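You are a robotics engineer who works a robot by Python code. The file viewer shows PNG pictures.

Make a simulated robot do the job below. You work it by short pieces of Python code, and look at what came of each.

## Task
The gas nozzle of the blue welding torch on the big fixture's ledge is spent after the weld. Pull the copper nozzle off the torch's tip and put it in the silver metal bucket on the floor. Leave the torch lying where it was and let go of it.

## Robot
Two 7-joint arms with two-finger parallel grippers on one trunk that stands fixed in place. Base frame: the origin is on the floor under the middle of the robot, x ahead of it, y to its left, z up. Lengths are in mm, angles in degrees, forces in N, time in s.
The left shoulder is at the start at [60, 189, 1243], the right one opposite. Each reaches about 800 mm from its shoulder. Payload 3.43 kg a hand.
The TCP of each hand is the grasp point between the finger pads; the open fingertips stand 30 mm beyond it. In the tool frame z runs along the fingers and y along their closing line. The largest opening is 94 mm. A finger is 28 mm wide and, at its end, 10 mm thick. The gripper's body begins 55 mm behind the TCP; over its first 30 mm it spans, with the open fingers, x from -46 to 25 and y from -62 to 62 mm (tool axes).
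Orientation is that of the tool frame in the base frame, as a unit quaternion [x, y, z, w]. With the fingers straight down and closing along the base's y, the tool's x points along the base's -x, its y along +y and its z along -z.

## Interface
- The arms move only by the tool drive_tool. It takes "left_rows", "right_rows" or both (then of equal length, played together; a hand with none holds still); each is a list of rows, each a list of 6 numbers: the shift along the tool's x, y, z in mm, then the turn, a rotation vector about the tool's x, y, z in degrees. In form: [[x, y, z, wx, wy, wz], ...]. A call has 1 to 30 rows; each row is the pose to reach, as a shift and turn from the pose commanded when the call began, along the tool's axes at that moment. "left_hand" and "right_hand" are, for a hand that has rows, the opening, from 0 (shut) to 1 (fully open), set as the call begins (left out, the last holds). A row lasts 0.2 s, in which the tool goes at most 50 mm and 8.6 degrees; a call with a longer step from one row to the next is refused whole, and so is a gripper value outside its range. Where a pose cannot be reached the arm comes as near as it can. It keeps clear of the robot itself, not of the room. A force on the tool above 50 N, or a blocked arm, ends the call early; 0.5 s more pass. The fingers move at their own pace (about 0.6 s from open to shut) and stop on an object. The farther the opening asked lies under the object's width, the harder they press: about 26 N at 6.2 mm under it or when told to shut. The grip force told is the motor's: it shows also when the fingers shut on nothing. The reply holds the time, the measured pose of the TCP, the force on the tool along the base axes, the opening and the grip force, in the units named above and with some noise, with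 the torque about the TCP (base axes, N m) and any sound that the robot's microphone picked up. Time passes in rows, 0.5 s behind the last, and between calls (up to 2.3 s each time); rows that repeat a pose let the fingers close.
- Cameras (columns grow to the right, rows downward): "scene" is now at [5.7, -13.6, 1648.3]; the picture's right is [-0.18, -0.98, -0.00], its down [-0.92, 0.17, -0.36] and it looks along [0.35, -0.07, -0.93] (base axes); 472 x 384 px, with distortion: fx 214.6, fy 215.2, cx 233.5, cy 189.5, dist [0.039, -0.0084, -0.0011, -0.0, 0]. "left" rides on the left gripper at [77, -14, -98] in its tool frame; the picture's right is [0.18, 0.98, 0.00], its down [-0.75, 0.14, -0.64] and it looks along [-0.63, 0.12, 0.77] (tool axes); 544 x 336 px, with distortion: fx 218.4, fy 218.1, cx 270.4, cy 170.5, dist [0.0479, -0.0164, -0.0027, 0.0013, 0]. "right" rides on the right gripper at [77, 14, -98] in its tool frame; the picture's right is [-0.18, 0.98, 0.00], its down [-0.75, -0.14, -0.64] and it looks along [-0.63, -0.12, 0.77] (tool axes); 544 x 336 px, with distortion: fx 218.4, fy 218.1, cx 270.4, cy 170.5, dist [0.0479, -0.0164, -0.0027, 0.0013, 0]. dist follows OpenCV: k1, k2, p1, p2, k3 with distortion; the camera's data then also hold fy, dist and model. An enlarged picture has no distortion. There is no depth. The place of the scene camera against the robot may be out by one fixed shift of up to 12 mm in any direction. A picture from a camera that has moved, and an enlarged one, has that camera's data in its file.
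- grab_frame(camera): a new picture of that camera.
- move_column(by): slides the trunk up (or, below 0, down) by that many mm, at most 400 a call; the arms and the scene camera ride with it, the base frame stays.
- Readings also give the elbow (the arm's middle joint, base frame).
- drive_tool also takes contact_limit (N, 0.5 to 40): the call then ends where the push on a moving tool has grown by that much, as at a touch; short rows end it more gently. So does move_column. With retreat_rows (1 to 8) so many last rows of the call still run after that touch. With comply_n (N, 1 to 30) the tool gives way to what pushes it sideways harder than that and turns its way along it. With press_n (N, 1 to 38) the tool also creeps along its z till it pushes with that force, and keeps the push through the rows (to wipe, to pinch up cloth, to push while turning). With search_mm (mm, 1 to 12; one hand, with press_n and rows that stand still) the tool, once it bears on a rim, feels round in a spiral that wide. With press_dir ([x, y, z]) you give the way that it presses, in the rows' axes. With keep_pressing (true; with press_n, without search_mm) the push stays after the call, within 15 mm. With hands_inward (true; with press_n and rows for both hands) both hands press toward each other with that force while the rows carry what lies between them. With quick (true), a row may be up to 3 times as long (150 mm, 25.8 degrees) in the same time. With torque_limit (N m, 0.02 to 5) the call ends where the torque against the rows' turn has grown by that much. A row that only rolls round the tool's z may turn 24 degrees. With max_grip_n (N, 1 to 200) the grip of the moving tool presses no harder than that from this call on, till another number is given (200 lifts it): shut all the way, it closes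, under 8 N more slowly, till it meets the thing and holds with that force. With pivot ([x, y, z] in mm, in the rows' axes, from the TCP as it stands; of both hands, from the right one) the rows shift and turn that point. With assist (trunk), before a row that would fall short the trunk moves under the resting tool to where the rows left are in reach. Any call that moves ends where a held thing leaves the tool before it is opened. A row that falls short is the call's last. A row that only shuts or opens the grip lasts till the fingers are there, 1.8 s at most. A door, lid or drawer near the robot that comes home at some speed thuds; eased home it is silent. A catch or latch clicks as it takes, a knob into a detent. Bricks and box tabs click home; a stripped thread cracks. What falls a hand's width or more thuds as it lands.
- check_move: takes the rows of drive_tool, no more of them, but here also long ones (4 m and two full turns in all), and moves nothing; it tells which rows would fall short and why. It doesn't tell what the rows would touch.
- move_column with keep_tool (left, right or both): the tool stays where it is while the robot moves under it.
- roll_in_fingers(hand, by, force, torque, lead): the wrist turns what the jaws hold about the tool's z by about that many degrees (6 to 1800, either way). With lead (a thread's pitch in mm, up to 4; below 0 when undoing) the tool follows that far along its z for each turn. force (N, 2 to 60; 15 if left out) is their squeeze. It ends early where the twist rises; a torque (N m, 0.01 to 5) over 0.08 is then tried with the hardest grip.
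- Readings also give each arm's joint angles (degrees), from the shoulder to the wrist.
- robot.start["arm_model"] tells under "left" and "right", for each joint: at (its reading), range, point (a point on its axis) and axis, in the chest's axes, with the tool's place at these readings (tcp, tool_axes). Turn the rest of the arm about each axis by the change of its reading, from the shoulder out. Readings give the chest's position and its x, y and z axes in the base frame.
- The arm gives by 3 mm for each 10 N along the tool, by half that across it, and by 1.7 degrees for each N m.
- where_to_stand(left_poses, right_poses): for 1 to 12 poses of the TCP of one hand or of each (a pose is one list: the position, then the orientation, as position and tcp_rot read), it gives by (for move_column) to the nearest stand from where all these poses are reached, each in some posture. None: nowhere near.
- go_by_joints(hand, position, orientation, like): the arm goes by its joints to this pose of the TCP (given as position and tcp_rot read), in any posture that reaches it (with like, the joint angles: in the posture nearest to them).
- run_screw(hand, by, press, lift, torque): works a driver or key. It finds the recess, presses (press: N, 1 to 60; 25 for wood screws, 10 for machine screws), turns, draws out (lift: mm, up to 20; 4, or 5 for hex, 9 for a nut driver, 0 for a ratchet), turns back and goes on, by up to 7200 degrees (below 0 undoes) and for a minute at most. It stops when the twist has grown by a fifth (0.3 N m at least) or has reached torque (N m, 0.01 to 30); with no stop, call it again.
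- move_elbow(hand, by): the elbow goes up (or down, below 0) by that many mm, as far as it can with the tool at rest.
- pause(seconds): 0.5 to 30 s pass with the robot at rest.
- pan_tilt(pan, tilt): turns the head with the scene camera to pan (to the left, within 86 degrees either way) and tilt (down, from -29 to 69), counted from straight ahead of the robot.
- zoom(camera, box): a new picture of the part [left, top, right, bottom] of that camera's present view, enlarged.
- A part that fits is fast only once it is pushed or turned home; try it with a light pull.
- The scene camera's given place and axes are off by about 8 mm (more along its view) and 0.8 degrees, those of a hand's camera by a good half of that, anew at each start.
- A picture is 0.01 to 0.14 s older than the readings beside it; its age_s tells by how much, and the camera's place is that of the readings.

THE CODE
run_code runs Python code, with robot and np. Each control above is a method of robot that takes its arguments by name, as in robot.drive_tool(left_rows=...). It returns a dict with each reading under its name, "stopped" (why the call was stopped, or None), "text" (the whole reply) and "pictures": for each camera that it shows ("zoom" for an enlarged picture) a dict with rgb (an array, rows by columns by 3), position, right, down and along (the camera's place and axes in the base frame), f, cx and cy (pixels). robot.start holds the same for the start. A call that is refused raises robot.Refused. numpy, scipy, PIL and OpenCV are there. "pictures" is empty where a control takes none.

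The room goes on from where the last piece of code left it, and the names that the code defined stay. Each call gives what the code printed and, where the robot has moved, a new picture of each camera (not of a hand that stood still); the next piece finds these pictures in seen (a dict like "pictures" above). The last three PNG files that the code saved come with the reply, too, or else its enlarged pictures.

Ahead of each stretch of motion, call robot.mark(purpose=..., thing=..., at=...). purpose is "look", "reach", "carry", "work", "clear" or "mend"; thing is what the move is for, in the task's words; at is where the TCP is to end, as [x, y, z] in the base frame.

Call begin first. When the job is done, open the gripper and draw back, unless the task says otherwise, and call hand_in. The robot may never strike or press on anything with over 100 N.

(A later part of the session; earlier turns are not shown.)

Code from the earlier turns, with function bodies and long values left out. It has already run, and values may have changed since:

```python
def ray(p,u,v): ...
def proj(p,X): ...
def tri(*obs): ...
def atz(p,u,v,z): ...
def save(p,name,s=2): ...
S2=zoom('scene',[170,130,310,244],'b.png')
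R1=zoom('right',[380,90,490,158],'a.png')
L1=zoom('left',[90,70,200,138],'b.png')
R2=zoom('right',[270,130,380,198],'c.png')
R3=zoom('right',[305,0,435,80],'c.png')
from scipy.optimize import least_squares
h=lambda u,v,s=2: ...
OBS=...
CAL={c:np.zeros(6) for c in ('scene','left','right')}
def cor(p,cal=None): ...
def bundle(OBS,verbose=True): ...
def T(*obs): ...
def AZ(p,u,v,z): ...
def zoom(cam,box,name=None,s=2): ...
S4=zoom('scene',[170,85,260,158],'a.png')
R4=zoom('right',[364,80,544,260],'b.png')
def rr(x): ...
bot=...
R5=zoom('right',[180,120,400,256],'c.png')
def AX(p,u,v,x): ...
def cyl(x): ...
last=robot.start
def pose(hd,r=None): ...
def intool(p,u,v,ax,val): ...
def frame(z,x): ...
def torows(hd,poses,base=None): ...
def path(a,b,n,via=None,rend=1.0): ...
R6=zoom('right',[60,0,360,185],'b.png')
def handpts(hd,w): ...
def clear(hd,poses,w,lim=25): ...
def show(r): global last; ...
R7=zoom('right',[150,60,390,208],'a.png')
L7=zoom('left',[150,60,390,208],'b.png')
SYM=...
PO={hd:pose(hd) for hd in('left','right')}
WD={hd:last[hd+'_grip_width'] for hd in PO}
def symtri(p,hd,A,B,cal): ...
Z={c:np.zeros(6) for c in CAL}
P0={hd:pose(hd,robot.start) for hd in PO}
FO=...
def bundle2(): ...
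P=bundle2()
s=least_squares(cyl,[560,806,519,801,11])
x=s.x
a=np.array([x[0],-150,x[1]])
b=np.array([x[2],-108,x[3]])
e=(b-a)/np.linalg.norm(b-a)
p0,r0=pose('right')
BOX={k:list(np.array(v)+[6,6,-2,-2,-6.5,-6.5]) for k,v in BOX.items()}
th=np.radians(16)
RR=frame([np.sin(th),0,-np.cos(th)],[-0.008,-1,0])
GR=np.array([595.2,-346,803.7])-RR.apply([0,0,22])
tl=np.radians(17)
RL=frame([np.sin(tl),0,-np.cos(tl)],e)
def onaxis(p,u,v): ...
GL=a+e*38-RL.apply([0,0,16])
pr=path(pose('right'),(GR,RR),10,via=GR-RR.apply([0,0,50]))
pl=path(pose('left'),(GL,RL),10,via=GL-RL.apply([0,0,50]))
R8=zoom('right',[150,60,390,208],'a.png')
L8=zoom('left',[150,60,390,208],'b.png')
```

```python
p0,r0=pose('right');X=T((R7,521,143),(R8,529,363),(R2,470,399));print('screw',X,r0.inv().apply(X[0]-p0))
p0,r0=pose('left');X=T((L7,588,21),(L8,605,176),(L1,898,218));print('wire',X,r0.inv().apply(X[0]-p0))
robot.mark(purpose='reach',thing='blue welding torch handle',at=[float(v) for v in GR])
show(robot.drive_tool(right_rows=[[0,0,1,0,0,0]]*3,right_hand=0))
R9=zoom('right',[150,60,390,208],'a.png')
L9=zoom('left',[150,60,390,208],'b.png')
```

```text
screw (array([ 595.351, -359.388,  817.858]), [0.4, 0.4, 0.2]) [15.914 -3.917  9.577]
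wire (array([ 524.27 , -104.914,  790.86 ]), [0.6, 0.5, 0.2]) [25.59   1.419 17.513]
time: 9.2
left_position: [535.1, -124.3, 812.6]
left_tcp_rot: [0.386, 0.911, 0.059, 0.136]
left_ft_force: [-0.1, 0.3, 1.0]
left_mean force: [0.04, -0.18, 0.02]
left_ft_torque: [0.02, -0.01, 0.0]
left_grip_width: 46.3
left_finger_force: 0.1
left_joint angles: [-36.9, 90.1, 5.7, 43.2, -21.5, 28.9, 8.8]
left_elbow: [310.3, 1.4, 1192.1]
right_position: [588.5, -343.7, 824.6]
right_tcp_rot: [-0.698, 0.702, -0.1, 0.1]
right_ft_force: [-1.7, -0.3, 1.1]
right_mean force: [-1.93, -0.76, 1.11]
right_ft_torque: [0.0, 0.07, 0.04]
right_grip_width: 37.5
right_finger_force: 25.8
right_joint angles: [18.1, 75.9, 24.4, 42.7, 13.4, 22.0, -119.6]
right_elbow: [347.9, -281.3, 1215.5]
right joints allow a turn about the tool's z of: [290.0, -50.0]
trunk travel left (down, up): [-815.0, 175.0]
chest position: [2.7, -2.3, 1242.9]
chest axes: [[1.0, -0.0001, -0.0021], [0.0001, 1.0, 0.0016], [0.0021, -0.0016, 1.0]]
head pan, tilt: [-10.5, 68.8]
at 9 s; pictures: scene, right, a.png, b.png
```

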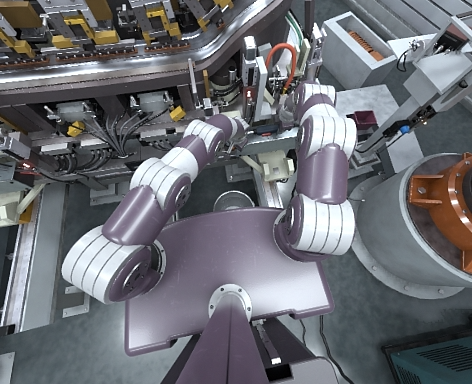

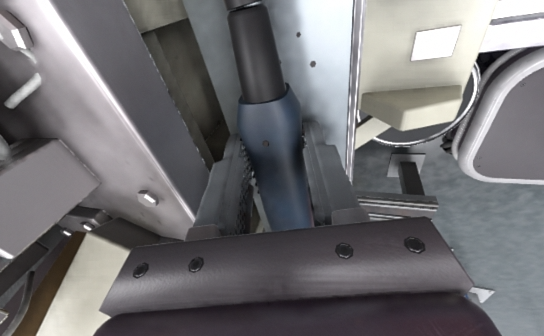

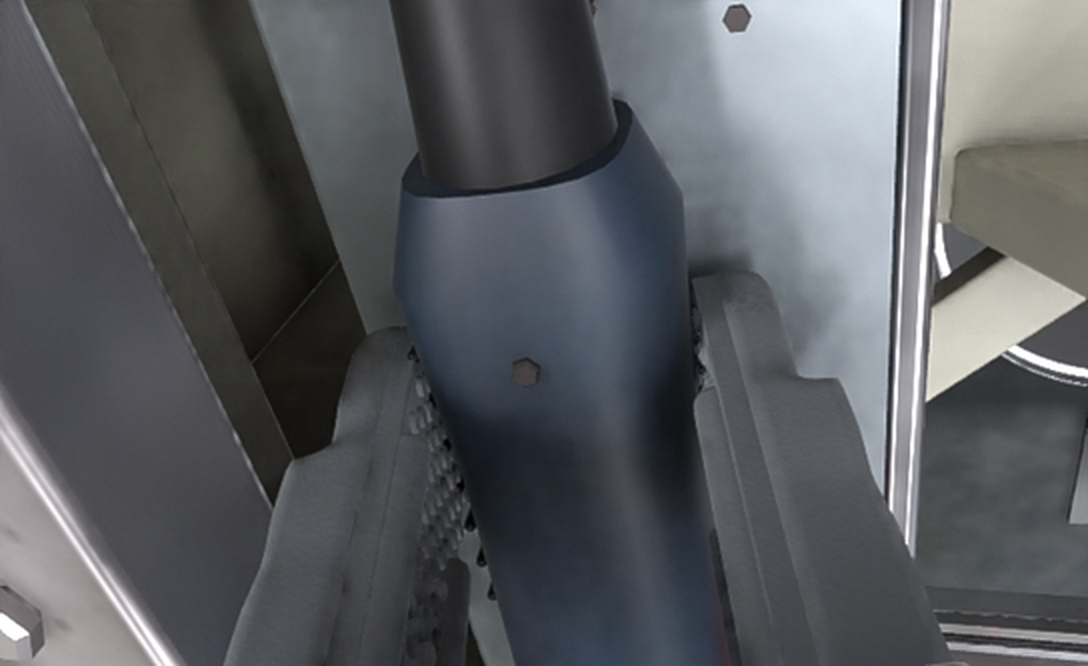

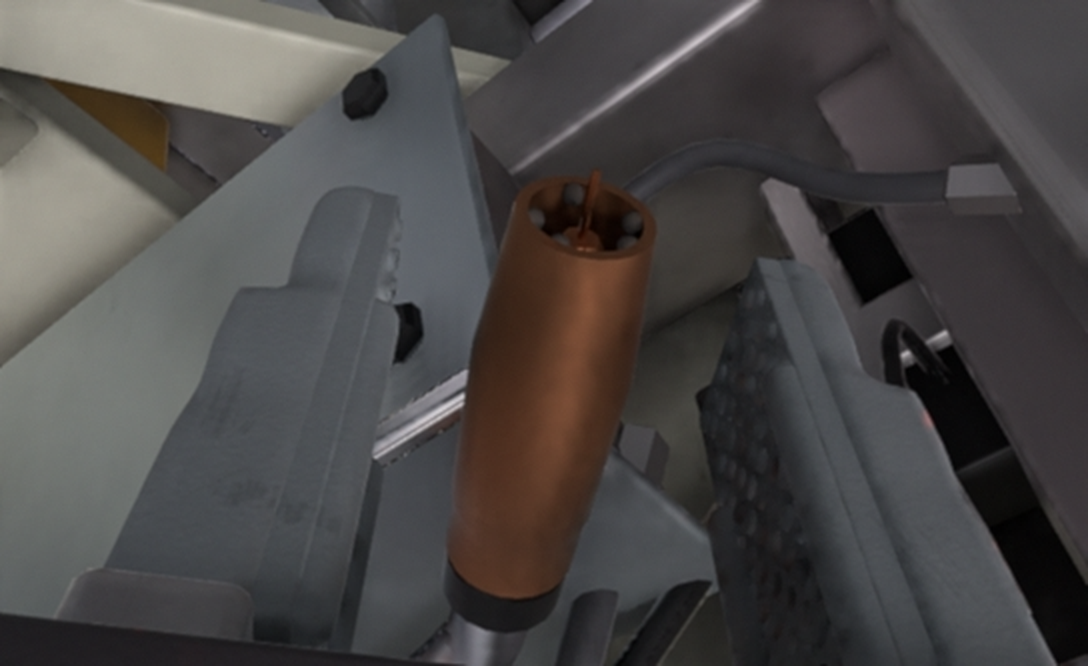

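```python
robot.mark(purpose='reach',thing='copper nozzle',at=[float(v) for v in GL])
r=robot.drive_tool(left_rows=[[0,0,2,0,0,0]]*3,left_hand=0);last=r
def brief(r): print({k:r[k] for k in r if any(t in k for t in('position','force','torque','width','stopped','sound')) and 'chest' not in k})
brief(r)
if 16<r['left_grip_width']<24 and np.linalg.norm(r['left_ft_force'])<12:
    p0,r0=pose('left');G0=(p0,r0);et=r0.inv().apply(e)
    robot.mark(purpose='work',thing='copper nozzle: pull it off the torch tip',at=[float(v) for v in p0+e*82])
    show(robot.drive_tool(left_rows=[list(map(float,np.r_[et*d,0,0,0])) for d in (2,4,6,8,10,12,14,16,18,20)]))
    R10=zoom('right',[150,60,390,208],'a.png')
    L10=zoom('left',[150,80,390,228],'b.png')
    S10=zoom('scene',[205,90,325,188],'c.png')
```

```text
{'stopped': None, 'left_position': [535.5, -122.7, 811.7], 'left_ft_force': [-2.0, -0.9, 0.7], 'left_mean force': [-2.55, -0.35, 0.88], 'left_ft_torque': [0.0, 0.13, -0.02], 'left_grip_width': 18.8, 'left_finger_force': 25.9, 'right_position': [588.7, -343.6, 824.6], 'right_ft_force': [-1.6, -0.6, 0.5], 'right_mean force': [-1.19, -0.06, 0.2], 'right_ft_torque': [-0.02, -0.05, 0.09], 'right_grip_width': 37.5, 'right_finger_force': 26.1}
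time: 12.2
left_position: [526.7, -113.8, 810.7]
left_tcp_rot: [0.389, 0.909, 0.054, 0.142]
left_ft_force: [4.9, -15.3, 0.3]
left_ft_torque: [-0.2, -0.09, -0.18]
left_grip_width: 18.5
left_finger_force: 26.0
left_joint angles: [-36.6, 85.5, 9.9, 48.1, -25.1, 23.6, 12.3]
left_elbow: [310.9, 1.0, 1207.3]
right_position: [586.9, -340.0, 825.0]
right_tcp_rot: [0.703, -0.698, 0.096, -0.099]
right_ft_force: [-4.9, 12.0, 4.3]
right_ft_torque: [0.0, 0.19, 0.51]
right_grip_width: 37.5
right_finger_force: 26.3
right_joint angles: [17.7, 75.3, 24.9, 43.2, 13.5, 22.0, -120.0]
right_elbow: [348.0, -282.5, 1222.6]
left joints allow a turn about the tool's z of: [180.0, -160.0]
trunk travel left (down, up): [-815.0, 175.0]
chest position: [3.1, -2.2, 1242.9]
chest axes: [[1.0, 0.0, -0.0024], [0.0, 1.0, 0.0015], [0.0024, -0.0015, 1.0]]
head pan, tilt: [-10.5, 68.8]
at 12 s; pictures: scene, right, left, a.png, b.png, c.png
```

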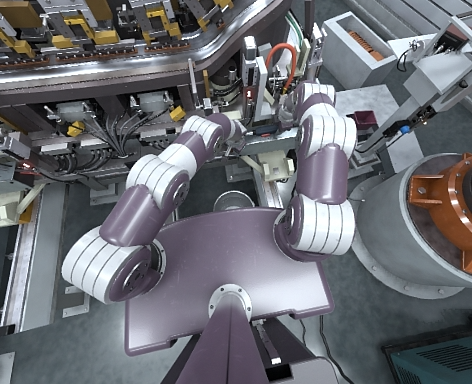

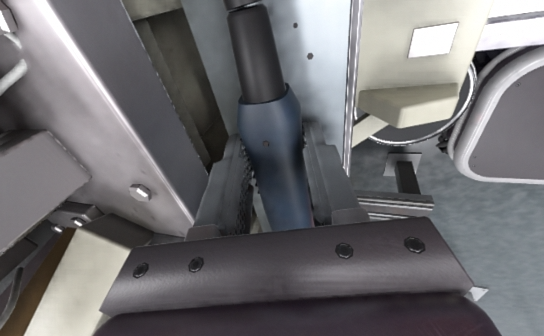

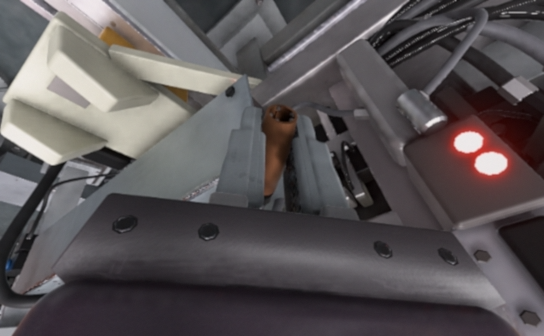

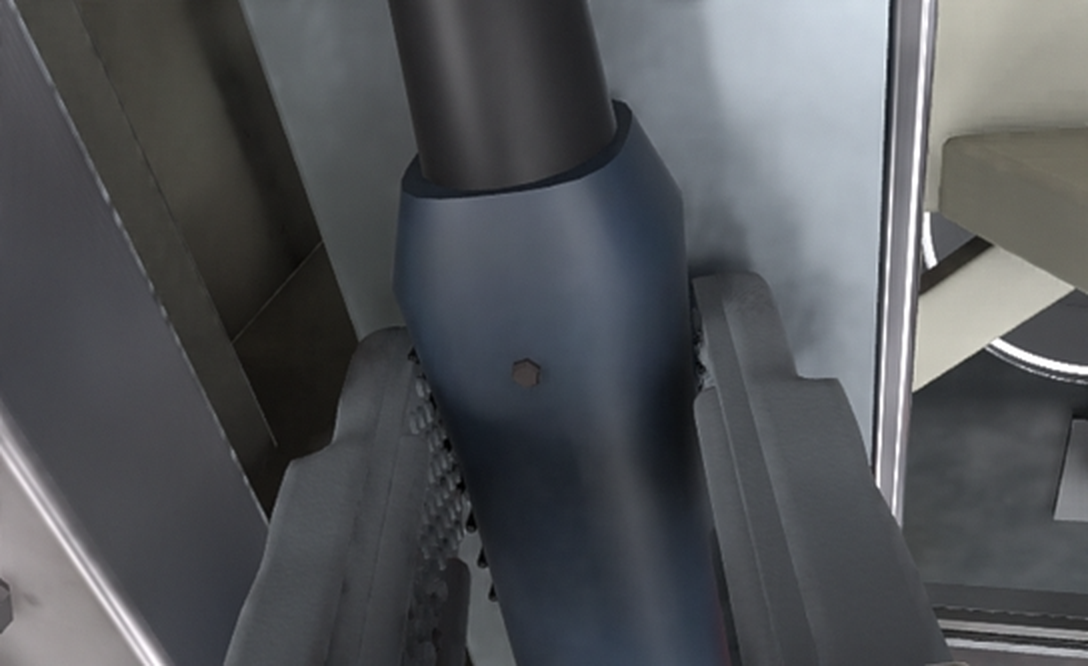

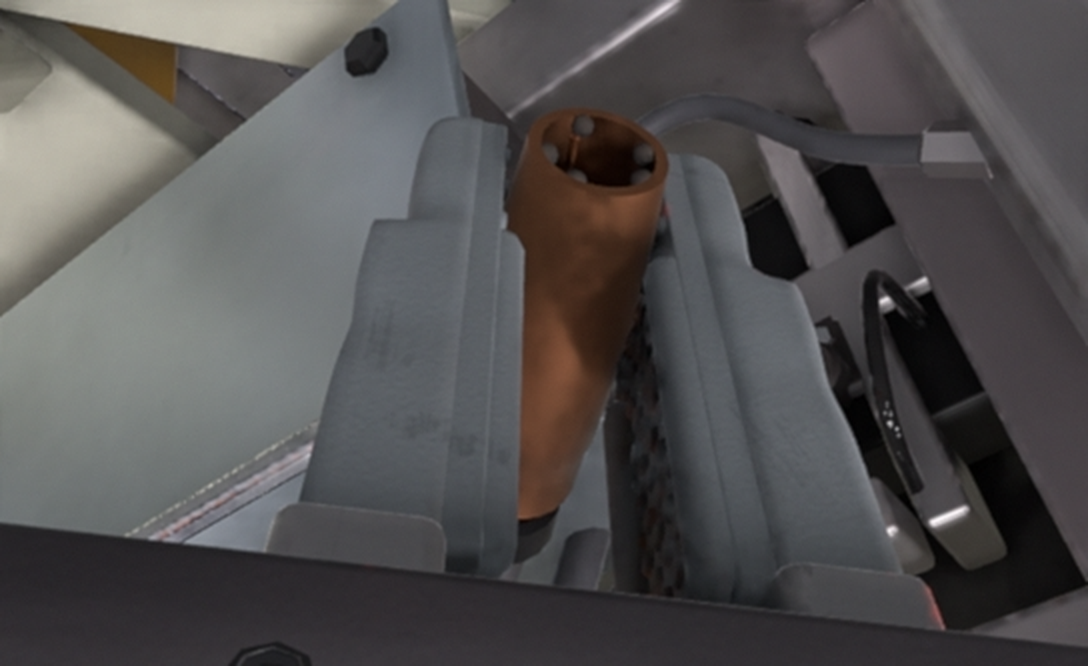

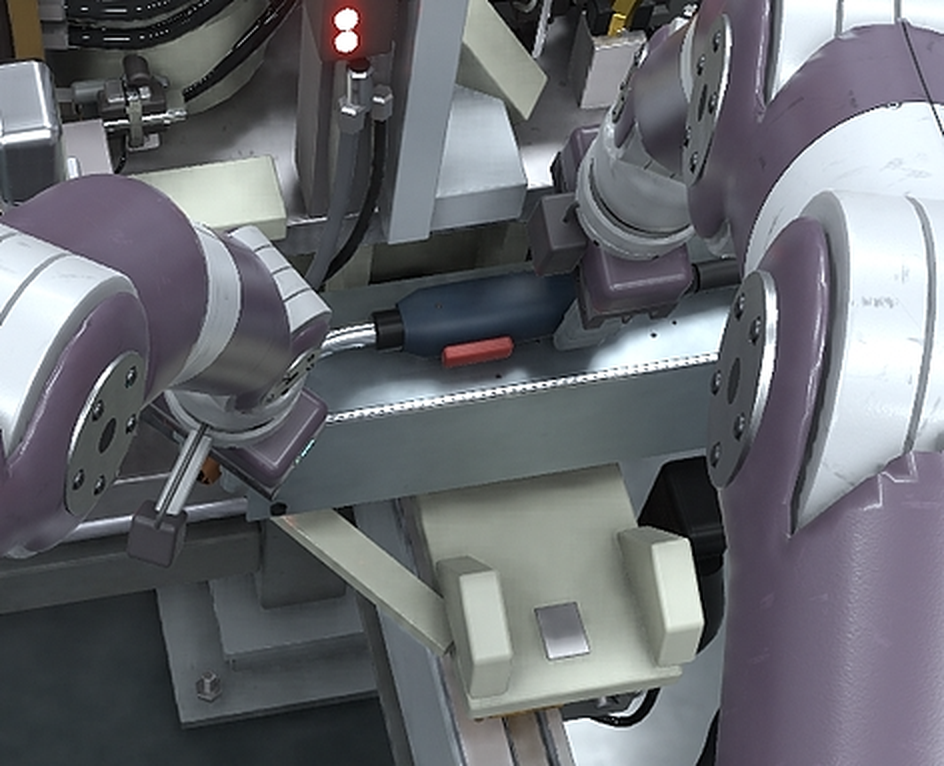

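```python
ds=np.cumsum([2.5]*10+[3,3,4,4,4,5,5,5,5,4])
show(robot.drive_tool(left_rows=[list(map(float,np.r_[et*d,0,0,0])) for d in ds]))
R11=zoom('right',[150,60,390,208],'a.png')
L11=zoom('left',[150,80,390,228],'b.png')
S11=zoom('scene',[205,90,325,188],'c.png')
```

```text
time: 16.5
left_position: [476.9, -60.5, 805.4]
left_tcp_rot: [0.387, 0.91, 0.058, 0.136]
left_ft_force: [-0.2, 0.0, -0.5]
left_ft_torque: [0.0, -0.01, -0.02]
left_grip_width: 17.6
left_finger_force: 25.7
left_joint angles: [-35.0, 67.7, 33.2, 56.2, -48.6, 12.8, 35.7]
left_elbow: [305.8, 20.4, 1237.2]
right_position: [589.2, -343.0, 825.8]
right_tcp_rot: [-0.695, 0.705, -0.1, 0.102]
right_ft_force: [-0.7, 0.5, 1.5]
right_ft_torque: [-0.03, 0.04, -0.08]
right_grip_width: 37.5
right_finger_force: 26.2
right_joint angles: [18.1, 75.8, 24.5, 42.7, 13.7, 21.8, -119.5]
right_elbow: [348.9, -280.5, 1219.8]
left joints allow a turn about the tool's z of: [230.0, -160.0]
trunk travel left (down, up): [-815.0, 175.0]
chest position: [2.7, -1.7, 1242.9]
chest axes: [[1.0, 0.0, -0.0021], [0.0, 1.0, 0.0011], [0.0021, -0.0011, 1.0]]
head pan, tilt: [-10.5, 68.8]
heard: pop
at 17 s; pictures: scene, right, left, a.png, b.png, c.png
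```

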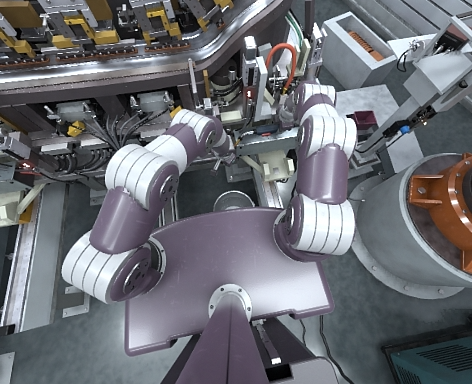

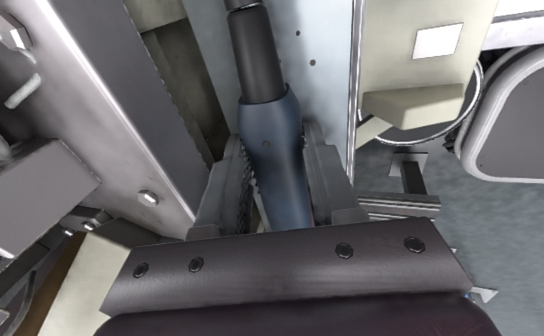

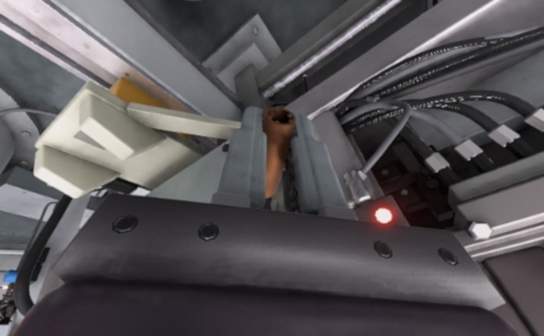

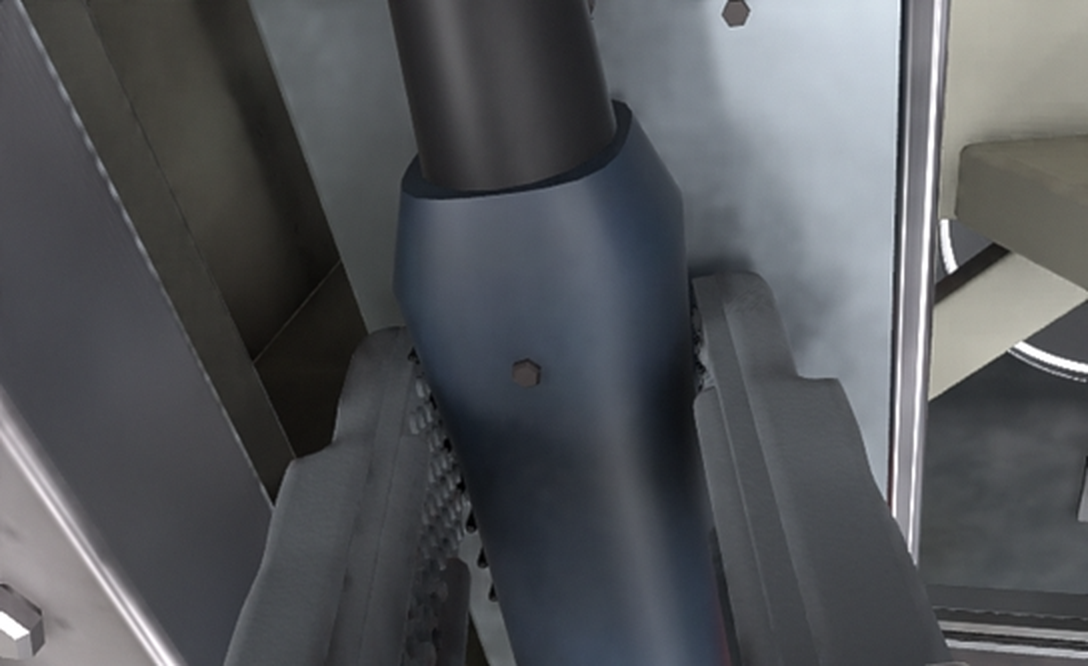

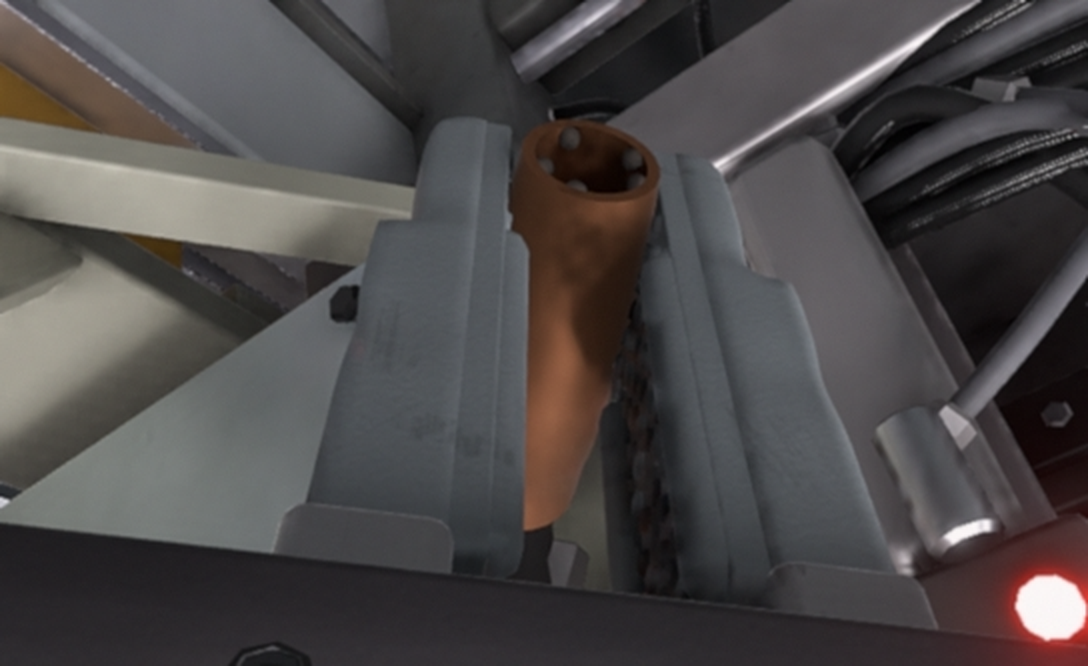

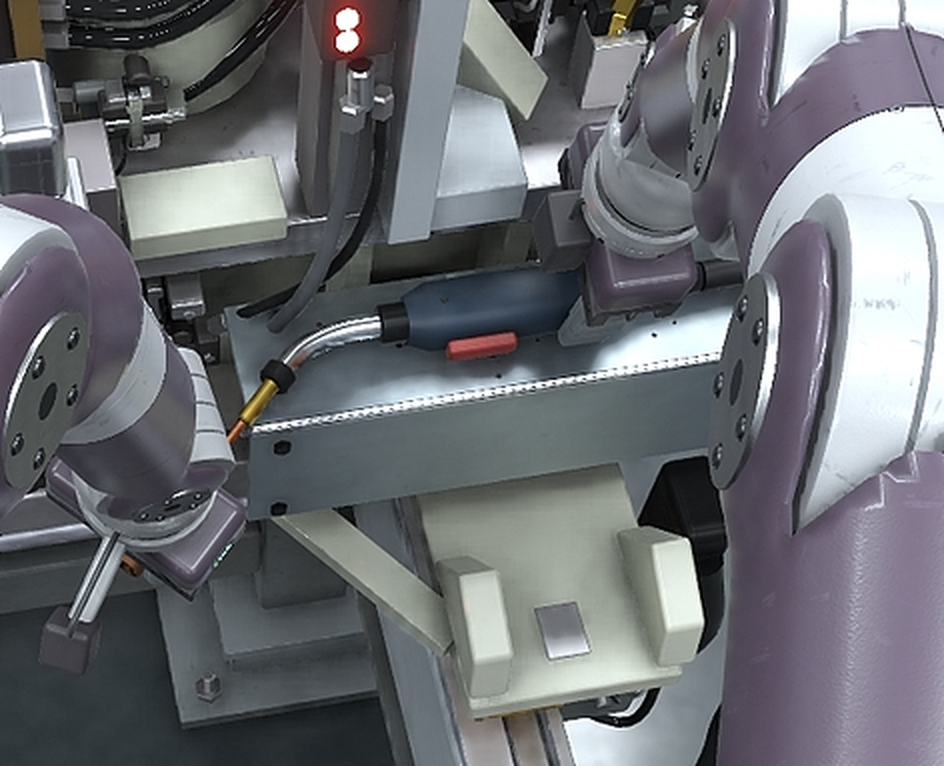

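```python
s=least_squares(rr,[400,-80,280,130]);print('rim',s.x,np.abs(s.fun).max());BK=s.x
s=least_squares(lambda x:[np.hypot(*(AZ(p,u,v,x[2])[:2]-x[:2]))-x[3] for p,l in bot for u,v in l],[400,-80,10,100]);print('bottom',s.x)
for z in (50,80,150,250):
    for nm,Rq in (('vert',frame([0,0,-1],e)),('tilt10',frame([.14,-.11,-1],e))):
        print(z,nm,robot.where_to_stand(left_poses=[[400,-100,z]+[float(v) for v in Rq.as_quat()]])['text'])
for q in ([330,-400,1100],[330,-380,1060],[350,-400,1150]):
    print(q,robot.check_move(right_rows=torows('right',[(np.array(q,float),RR)]))['text'])
R12=zoom('right',[330,0,544,230],'a.png')
S12=zoom('scene',[100,140,400,384],'b.png')
```

```text
rim [400.64  -94.851 248.584 134.75 ] 2.775433668251196
bottom [401.016 -94.416   1.824 102.374]
50 vert by: -800.0
50 tilt10 by: -800.0
80 vert by: -800.0
80 tilt10 by: -800.0
150 vert by: -800.0
150 tilt10 by: -700.0
250 vert by: -700.0
250 tilt10 by: -600.0
[330, -400, 1100] every row is in reach
[330, -380, 1060] every row is in reach
[350, -400, 1150] every row is in reach
at 17 s; pictures: scene, a.png, b.png
```

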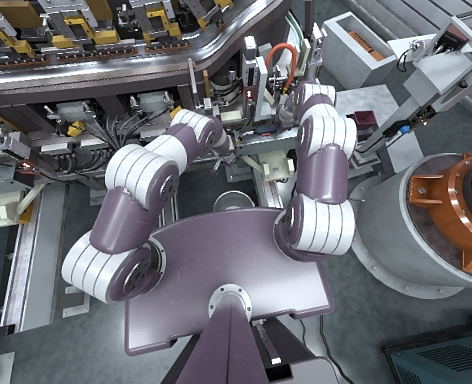

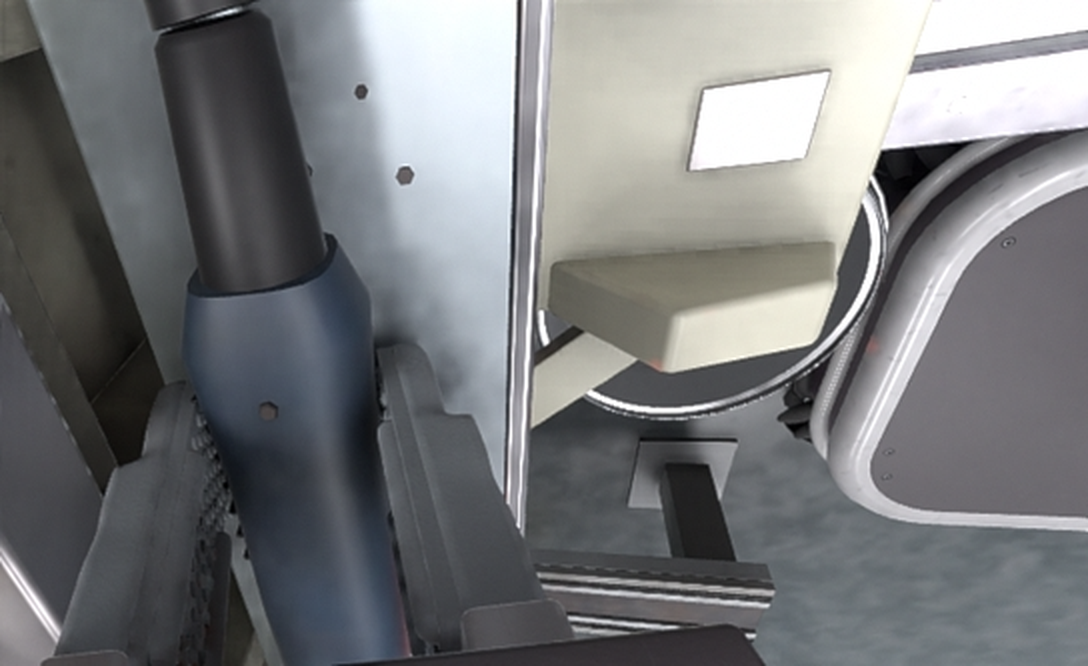

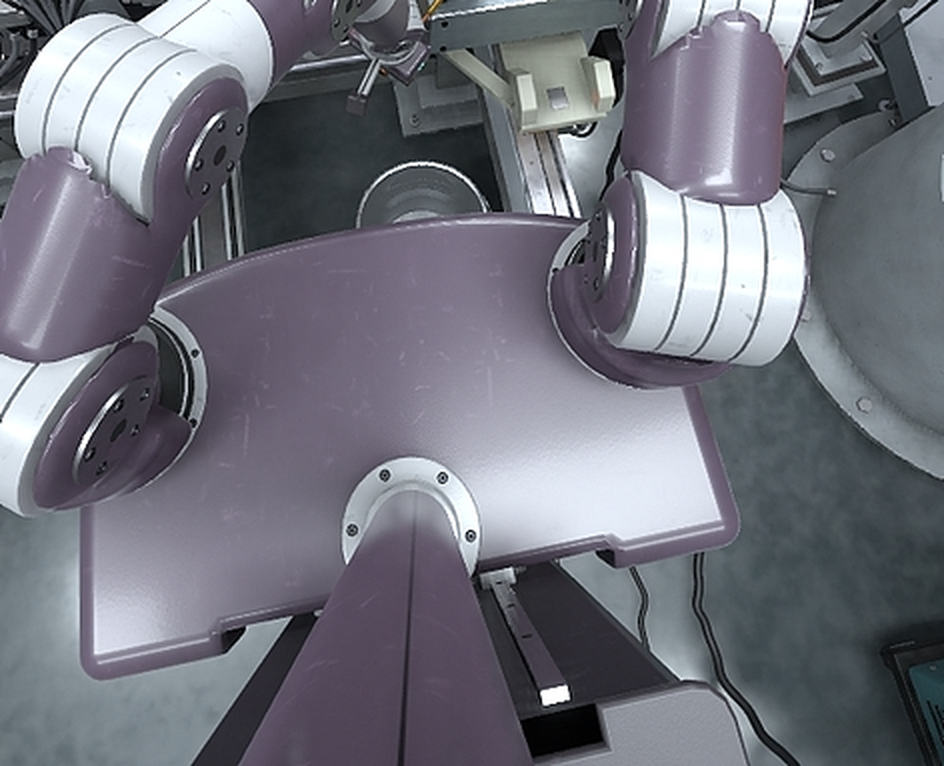

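```python
print('rail mark',T((R3,101,232),(S2,660,410)),T((R3,101,232),(S2,660,410),(R12,958,103)))
zr=T((R3,101,232),(S2,660,410),(R12,958,103))[0][2]
print('rail edges',[AZ(S2,u,v,zr).round() for u,v in [(642,360),(672,515),(715,345),(768,520)]],[AZ(R6,u,v,zr).round() for u,v in [(948,10),(948,150),(815,5),(835,175)]])
print('bracket',T((S2,640,345),(R3,296,342)),T((S2,702,299),(R3,91,498),(R12,806,158)))
S13=zoom('scene',[120,140,230,230],'a.png')
S14=zoom('scene',[310,90,472,320],'b.png')
St=dict(robot.start['pictures']['scene'],cam='scene');Lt=dict(robot.start['pictures']['left'],cam='left');Rt=dict(robot.start['pictures']['right'],cam='right')
save(Lt,'c.png')
```

```text
rail mark (array([ 410.908, -298.621,  472.061]), [0.3, 0.3]) (array([ 390.505, -303.184,  527.854]), [11.4, 17.8, 18.9])
rail edges [array([ 438., -281.,  528.]), array([ 302., -273.,  528.]), array([ 440., -345.,  528.]), array([ 284., -347.,  528.])] [array([ 356., -289.,  528.]), array([ 434., -292.,  528.]), array([ 338., -370.,  528.]), array([ 435., -370.,  528.])]
bracket (array([ 425.262, -266.996,  593.997]), [0.1, 0.1]) (array([ 451.079, -323.79 ,  602.248]), [1.0, 0.4, 1.0])
at 17 s; pictures: a.png, b.png, c.png
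```

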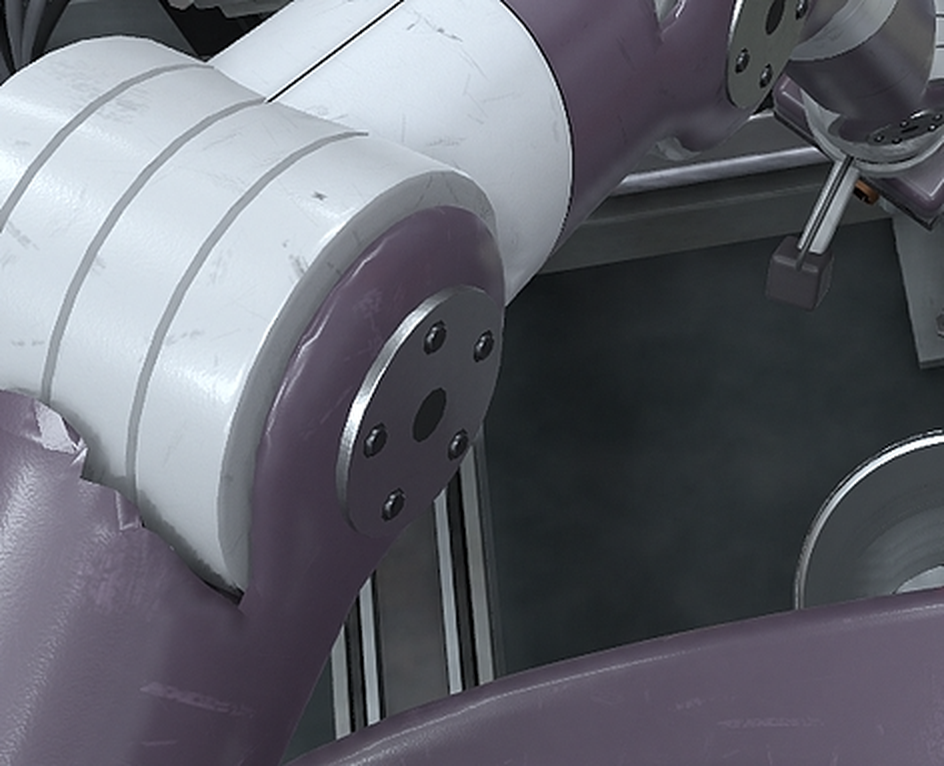

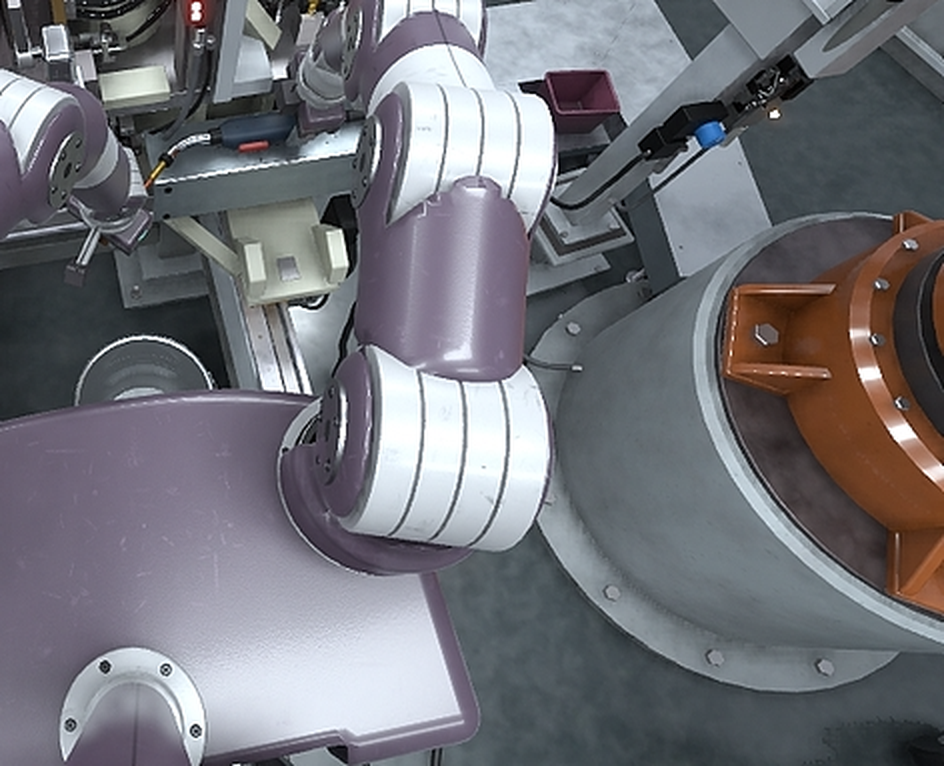

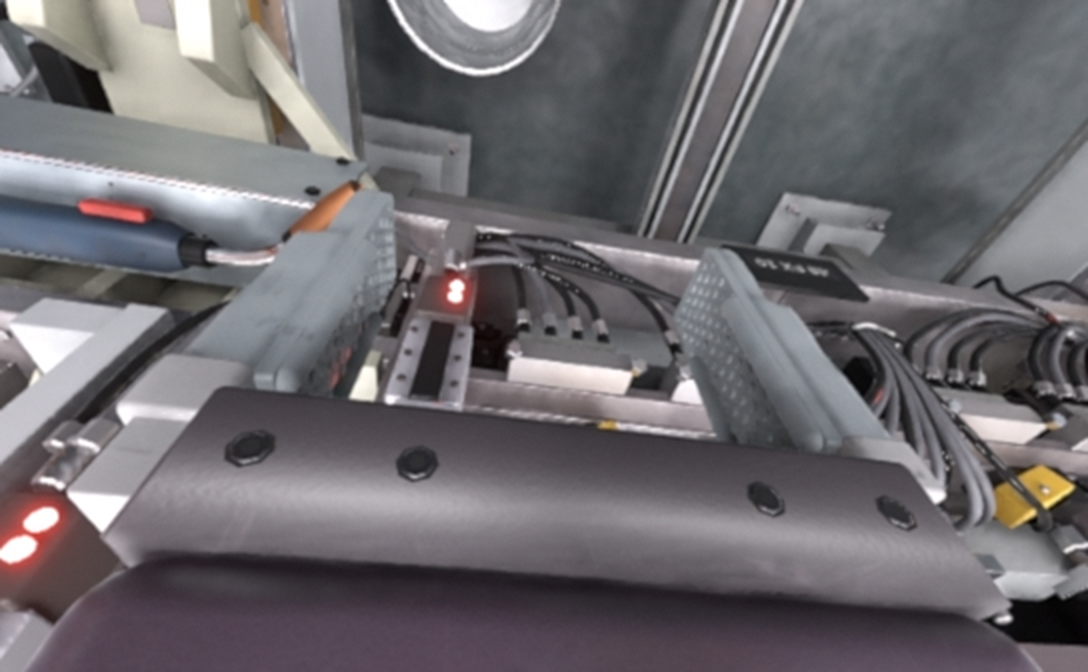

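```python
def linex(*obs):
    # line along x seen in several pictures: find y,z
    A=[];B=[]
    for p,u,v in obs:
        o,d=ray(cor(p),*h(u,v));n=np.array([d[2],-d[1]]);n/=np.linalg.norm(n);A.append(n);B.append(n@o[1:])
    s=np.linalg.lstsq(np.array(A),np.array(B),rcond=None)[0];return s,(np.array(A)@s-B).round(1)
print('left rail near top edge',linex((S13,488,640),(Lt,690,70),(R12,700,580)))
for z in (440,472,500):
    print(z,'left rail end',[AZ(R12,u,v,z).round() for u,v in [(773,587),(770,608),(755,635)]],'scene',AZ(S13,488,640,z).round(),AZ(S13,335,700,z).round(),'L',AZ(Lt,690,70,z).round(),AZ(Lt,765,70,z).round())
R13=zoom('right',[440,0,544,64],'a.png')
R14=zoom('right',[360,140,470,230],'b.png')
L13=zoom('left',[0,0,260,160],'c.png')
```

```text
left rail near top edge (array([268.606, 284.991]), array([ 4.4, -5.2,  0.9]))
440 left rail end [array([326., 101., 440.]), array([322., 130., 440.]), array([324., 173., 440.])] scene [375. 240. 440.] [353. 344. 440.] L [452. 214. 440.] [437. 310. 440.]
472 left rail end [array([342.,  65., 472.]), array([337.,  93., 472.]), array([340., 132., 472.])] scene [365. 233. 472.] [344. 334. 472.] L [449. 204. 472.] [434. 295. 472.]
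500 left rail end [array([355.,  34., 500.]), array([351.,  60., 500.]), array([353.,  97., 500.])] scene [356. 227. 500.] [335. 326. 500.] L [446. 195. 500.] [432. 283. 500.]
at 17 s; pictures: a.png, b.png, c.png
```

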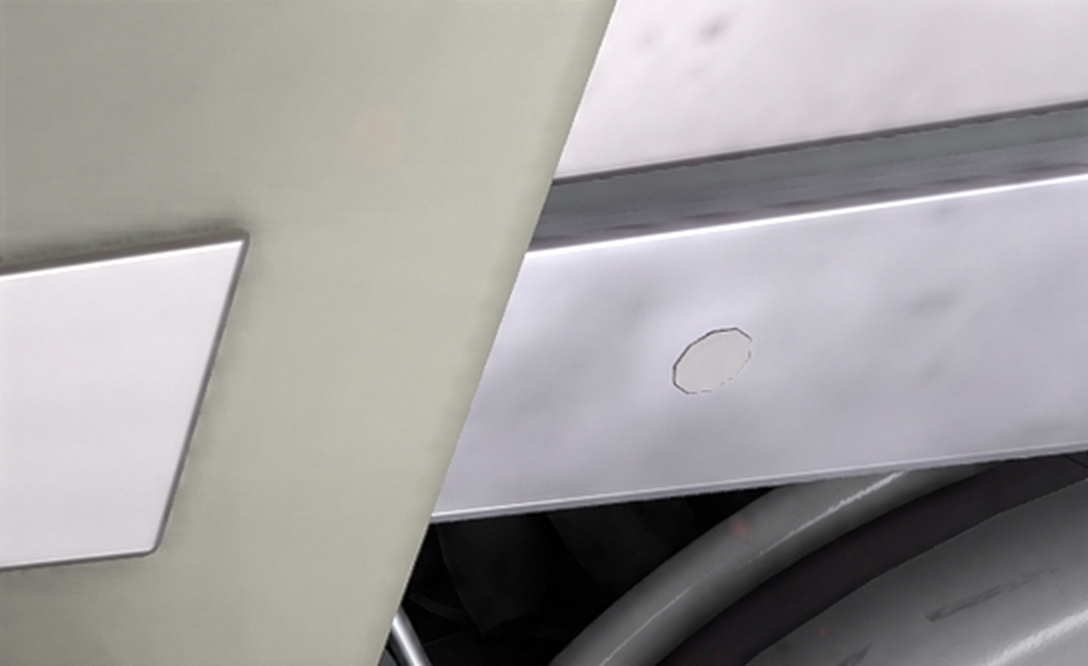

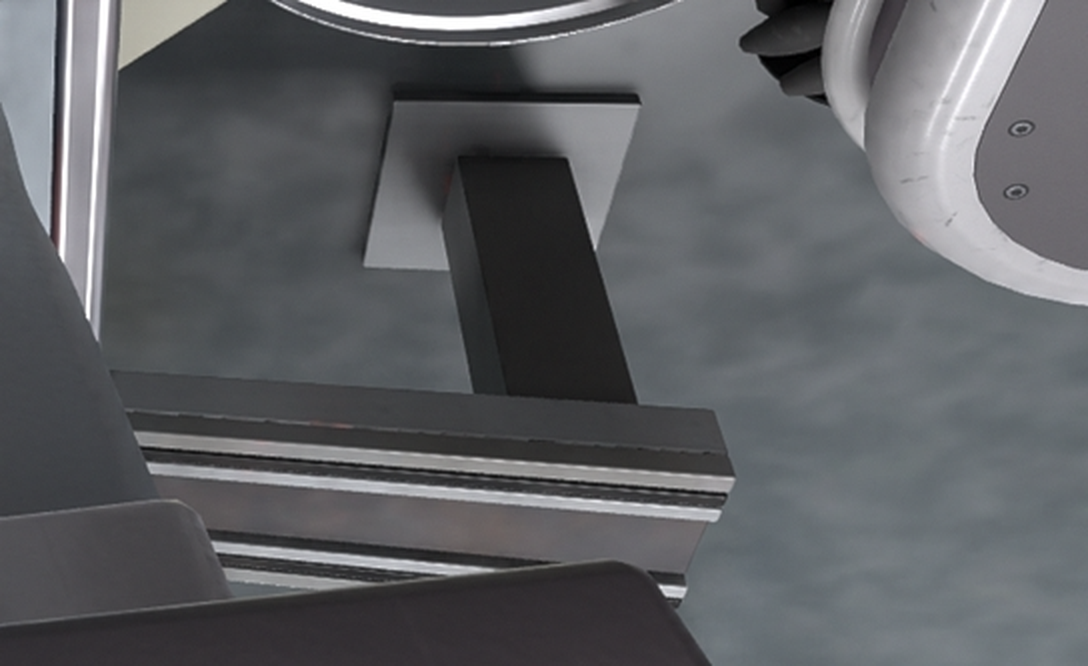

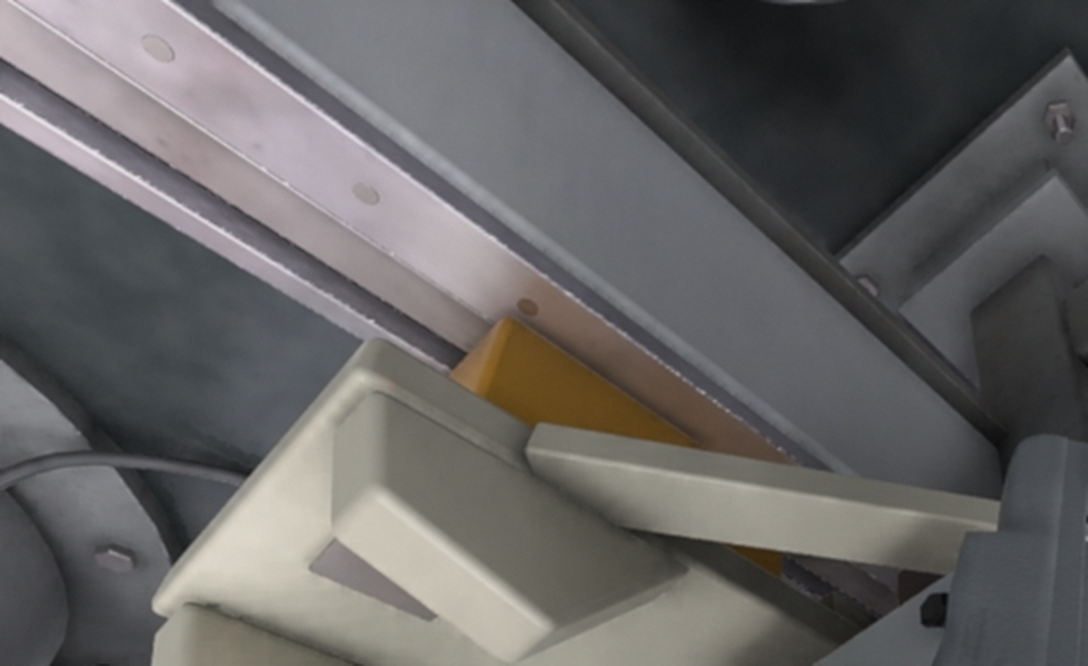

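```python
print('pedestal',[AZ(S14,u,v,20).round() for u,v in [(572,328),(611,592),(714,657),(824,666),(557,420),(535,330)]],[AZ(R6,u,v,20).round() for u,v in [(252,52),(213,220),(200,50)]])
print('rail mark2',T((R13,712,360),(L13,157,47)),T((R3,101,232),(S2,660,410),(L13,366,193)))
RB=frame([0,0,-1],e);BP=np.array([412,-107,800.])
for z in (780,760,740,720,700):
    print(z,robot.check_move(left_rows=torows('left',[(BP,RB),(np.r_[BP[:2],z],RB)]))['text'])
RP=frame([0,0,-1],[-.5,-.87,0]);PP=np.array([270,-520,1080.])
q0=pose('right');q1=(q0[0]-q0[1].apply([0,0,60]),q0[1])
pr=[q0,q0,(q0[0]-q0[1].apply([0,0,6]),q0[1]),(q0[0]-q0[1].apply([0,0,20]),q0[1]),(q0[0]-q0[1].apply([0,0,39]),q0[1]),q1]+path(q1,(PP,RP),15,via=q1[0]-q0[1].apply([0,0,150])+[-30,-20,0])
pl=[pose('left')]*5+path(pose('left'),(BP,RB),16,via=[430,-50,805])
print(clear('right',pr,48.5),clear('left',pl,18,60))
print(robot.check_move(left_rows=torows('left',pl),right_rows=torows('right',pr))['text'],max(np.linalg.norm(pr[i+1][0]-pr[i][0]) for i in range(20)))
```

```text
pedestal [array([  451., -1152.,    20.]), array([-128., -994.,   20.]), array([ -285., -1148.,    20.]), array([ -342., -1360.,    20.]), array([  243., -1027.,    20.]), array([  462., -1062.,    20.])] [array([ 291., -997.,   20.]), array([  445., -1153.,    20.]), array([  278., -1055.,    20.])]
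rail mark2 (array([ 351.217, -298.754,  471.517]), [1.0, 1.0]) (array([ 411.493, -298.717,  471.188]), [0.7, 0.0, 0.7])
780 every row is in reach
760 every row is in reach
740 every row is in reach
720 every row is in reach
700 every row is in reach
{('fing', 'ledge'): 1.8, ('fing', 'plate'): 2.5, ('body', 'foot'): 7.5} {('body', 'colL'): 40.0}
every row is in reach 35.83915816724943
at 17 s; pictures: scene
```

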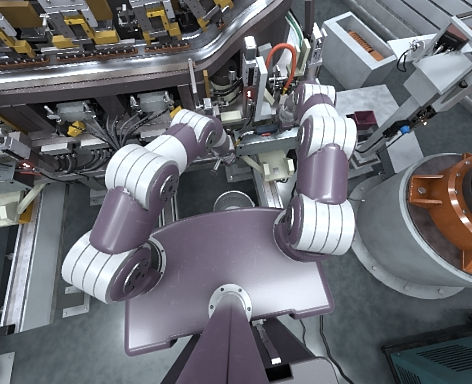

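```python
pr=[q0]+pr;pl=path(pose('left'),(BP,RB),22,via=[430,-50,805])
robot.mark(purpose='clear',thing='blue welding torch (the left hand meanwhile brings the copper nozzle over the bucket)',at=[float(v) for v in PP])
show(robot.drive_tool(left_rows=torows('left',pl),right_rows=torows('right',pr),right_hand=48/94))
R15=zoom('right',[200,0,544,212],'a.png')
S15=zoom('scene',[220,115,295,176],'b.png')
```

```text
time: 21.5
left_position: [409.7, -108.1, 799.5]
left_tcp_rot: [0.386, 0.923, 0.0, 0.0]
left_ft_force: [0.2, 0.1, 0.3]
left_ft_torque: [-0.03, -0.05, 0.0]
left_grip_width: 17.6
left_finger_force: 25.9
left_joint angles: [-40.2, 79.1, 10.7, 66.1, -0.2, 23.9, -5.0]
left_elbow: [299.0, -13.9, 1238.4]
right_position: [268.1, -522.8, 1078.7]
right_tcp_rot: [-0.502, 0.865, 0.001, 0.001]
right_ft_force: [0.8, 0.1, -0.4]
right_ft_torque: [0.01, -0.01, 0.0]
right_grip_width: 48.4
right_finger_force: 0.0
right_joint angles: [58.2, 16.8, 33.1, 90.0, 0.3, 40.0, -118.8]
right_elbow: [159.7, -350.3, 1468.7]
left joints allow a turn about the tool's z of: [160.0, -180.0]
right joints allow a turn about the tool's z of: [290.0, -50.0]
trunk travel left (down, up): [-815.0, 175.0]
chest position: [1.9, -2.4, 1242.3]
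chest axes: [[1.0, 0.0, -0.0013], [0.0, 1.0, 0.0019], [0.0013, -0.0019, 1.0]]
head pan, tilt: [-10.5, 68.8]
at 21 s; pictures: scene, right, left, a.png, b.png
```

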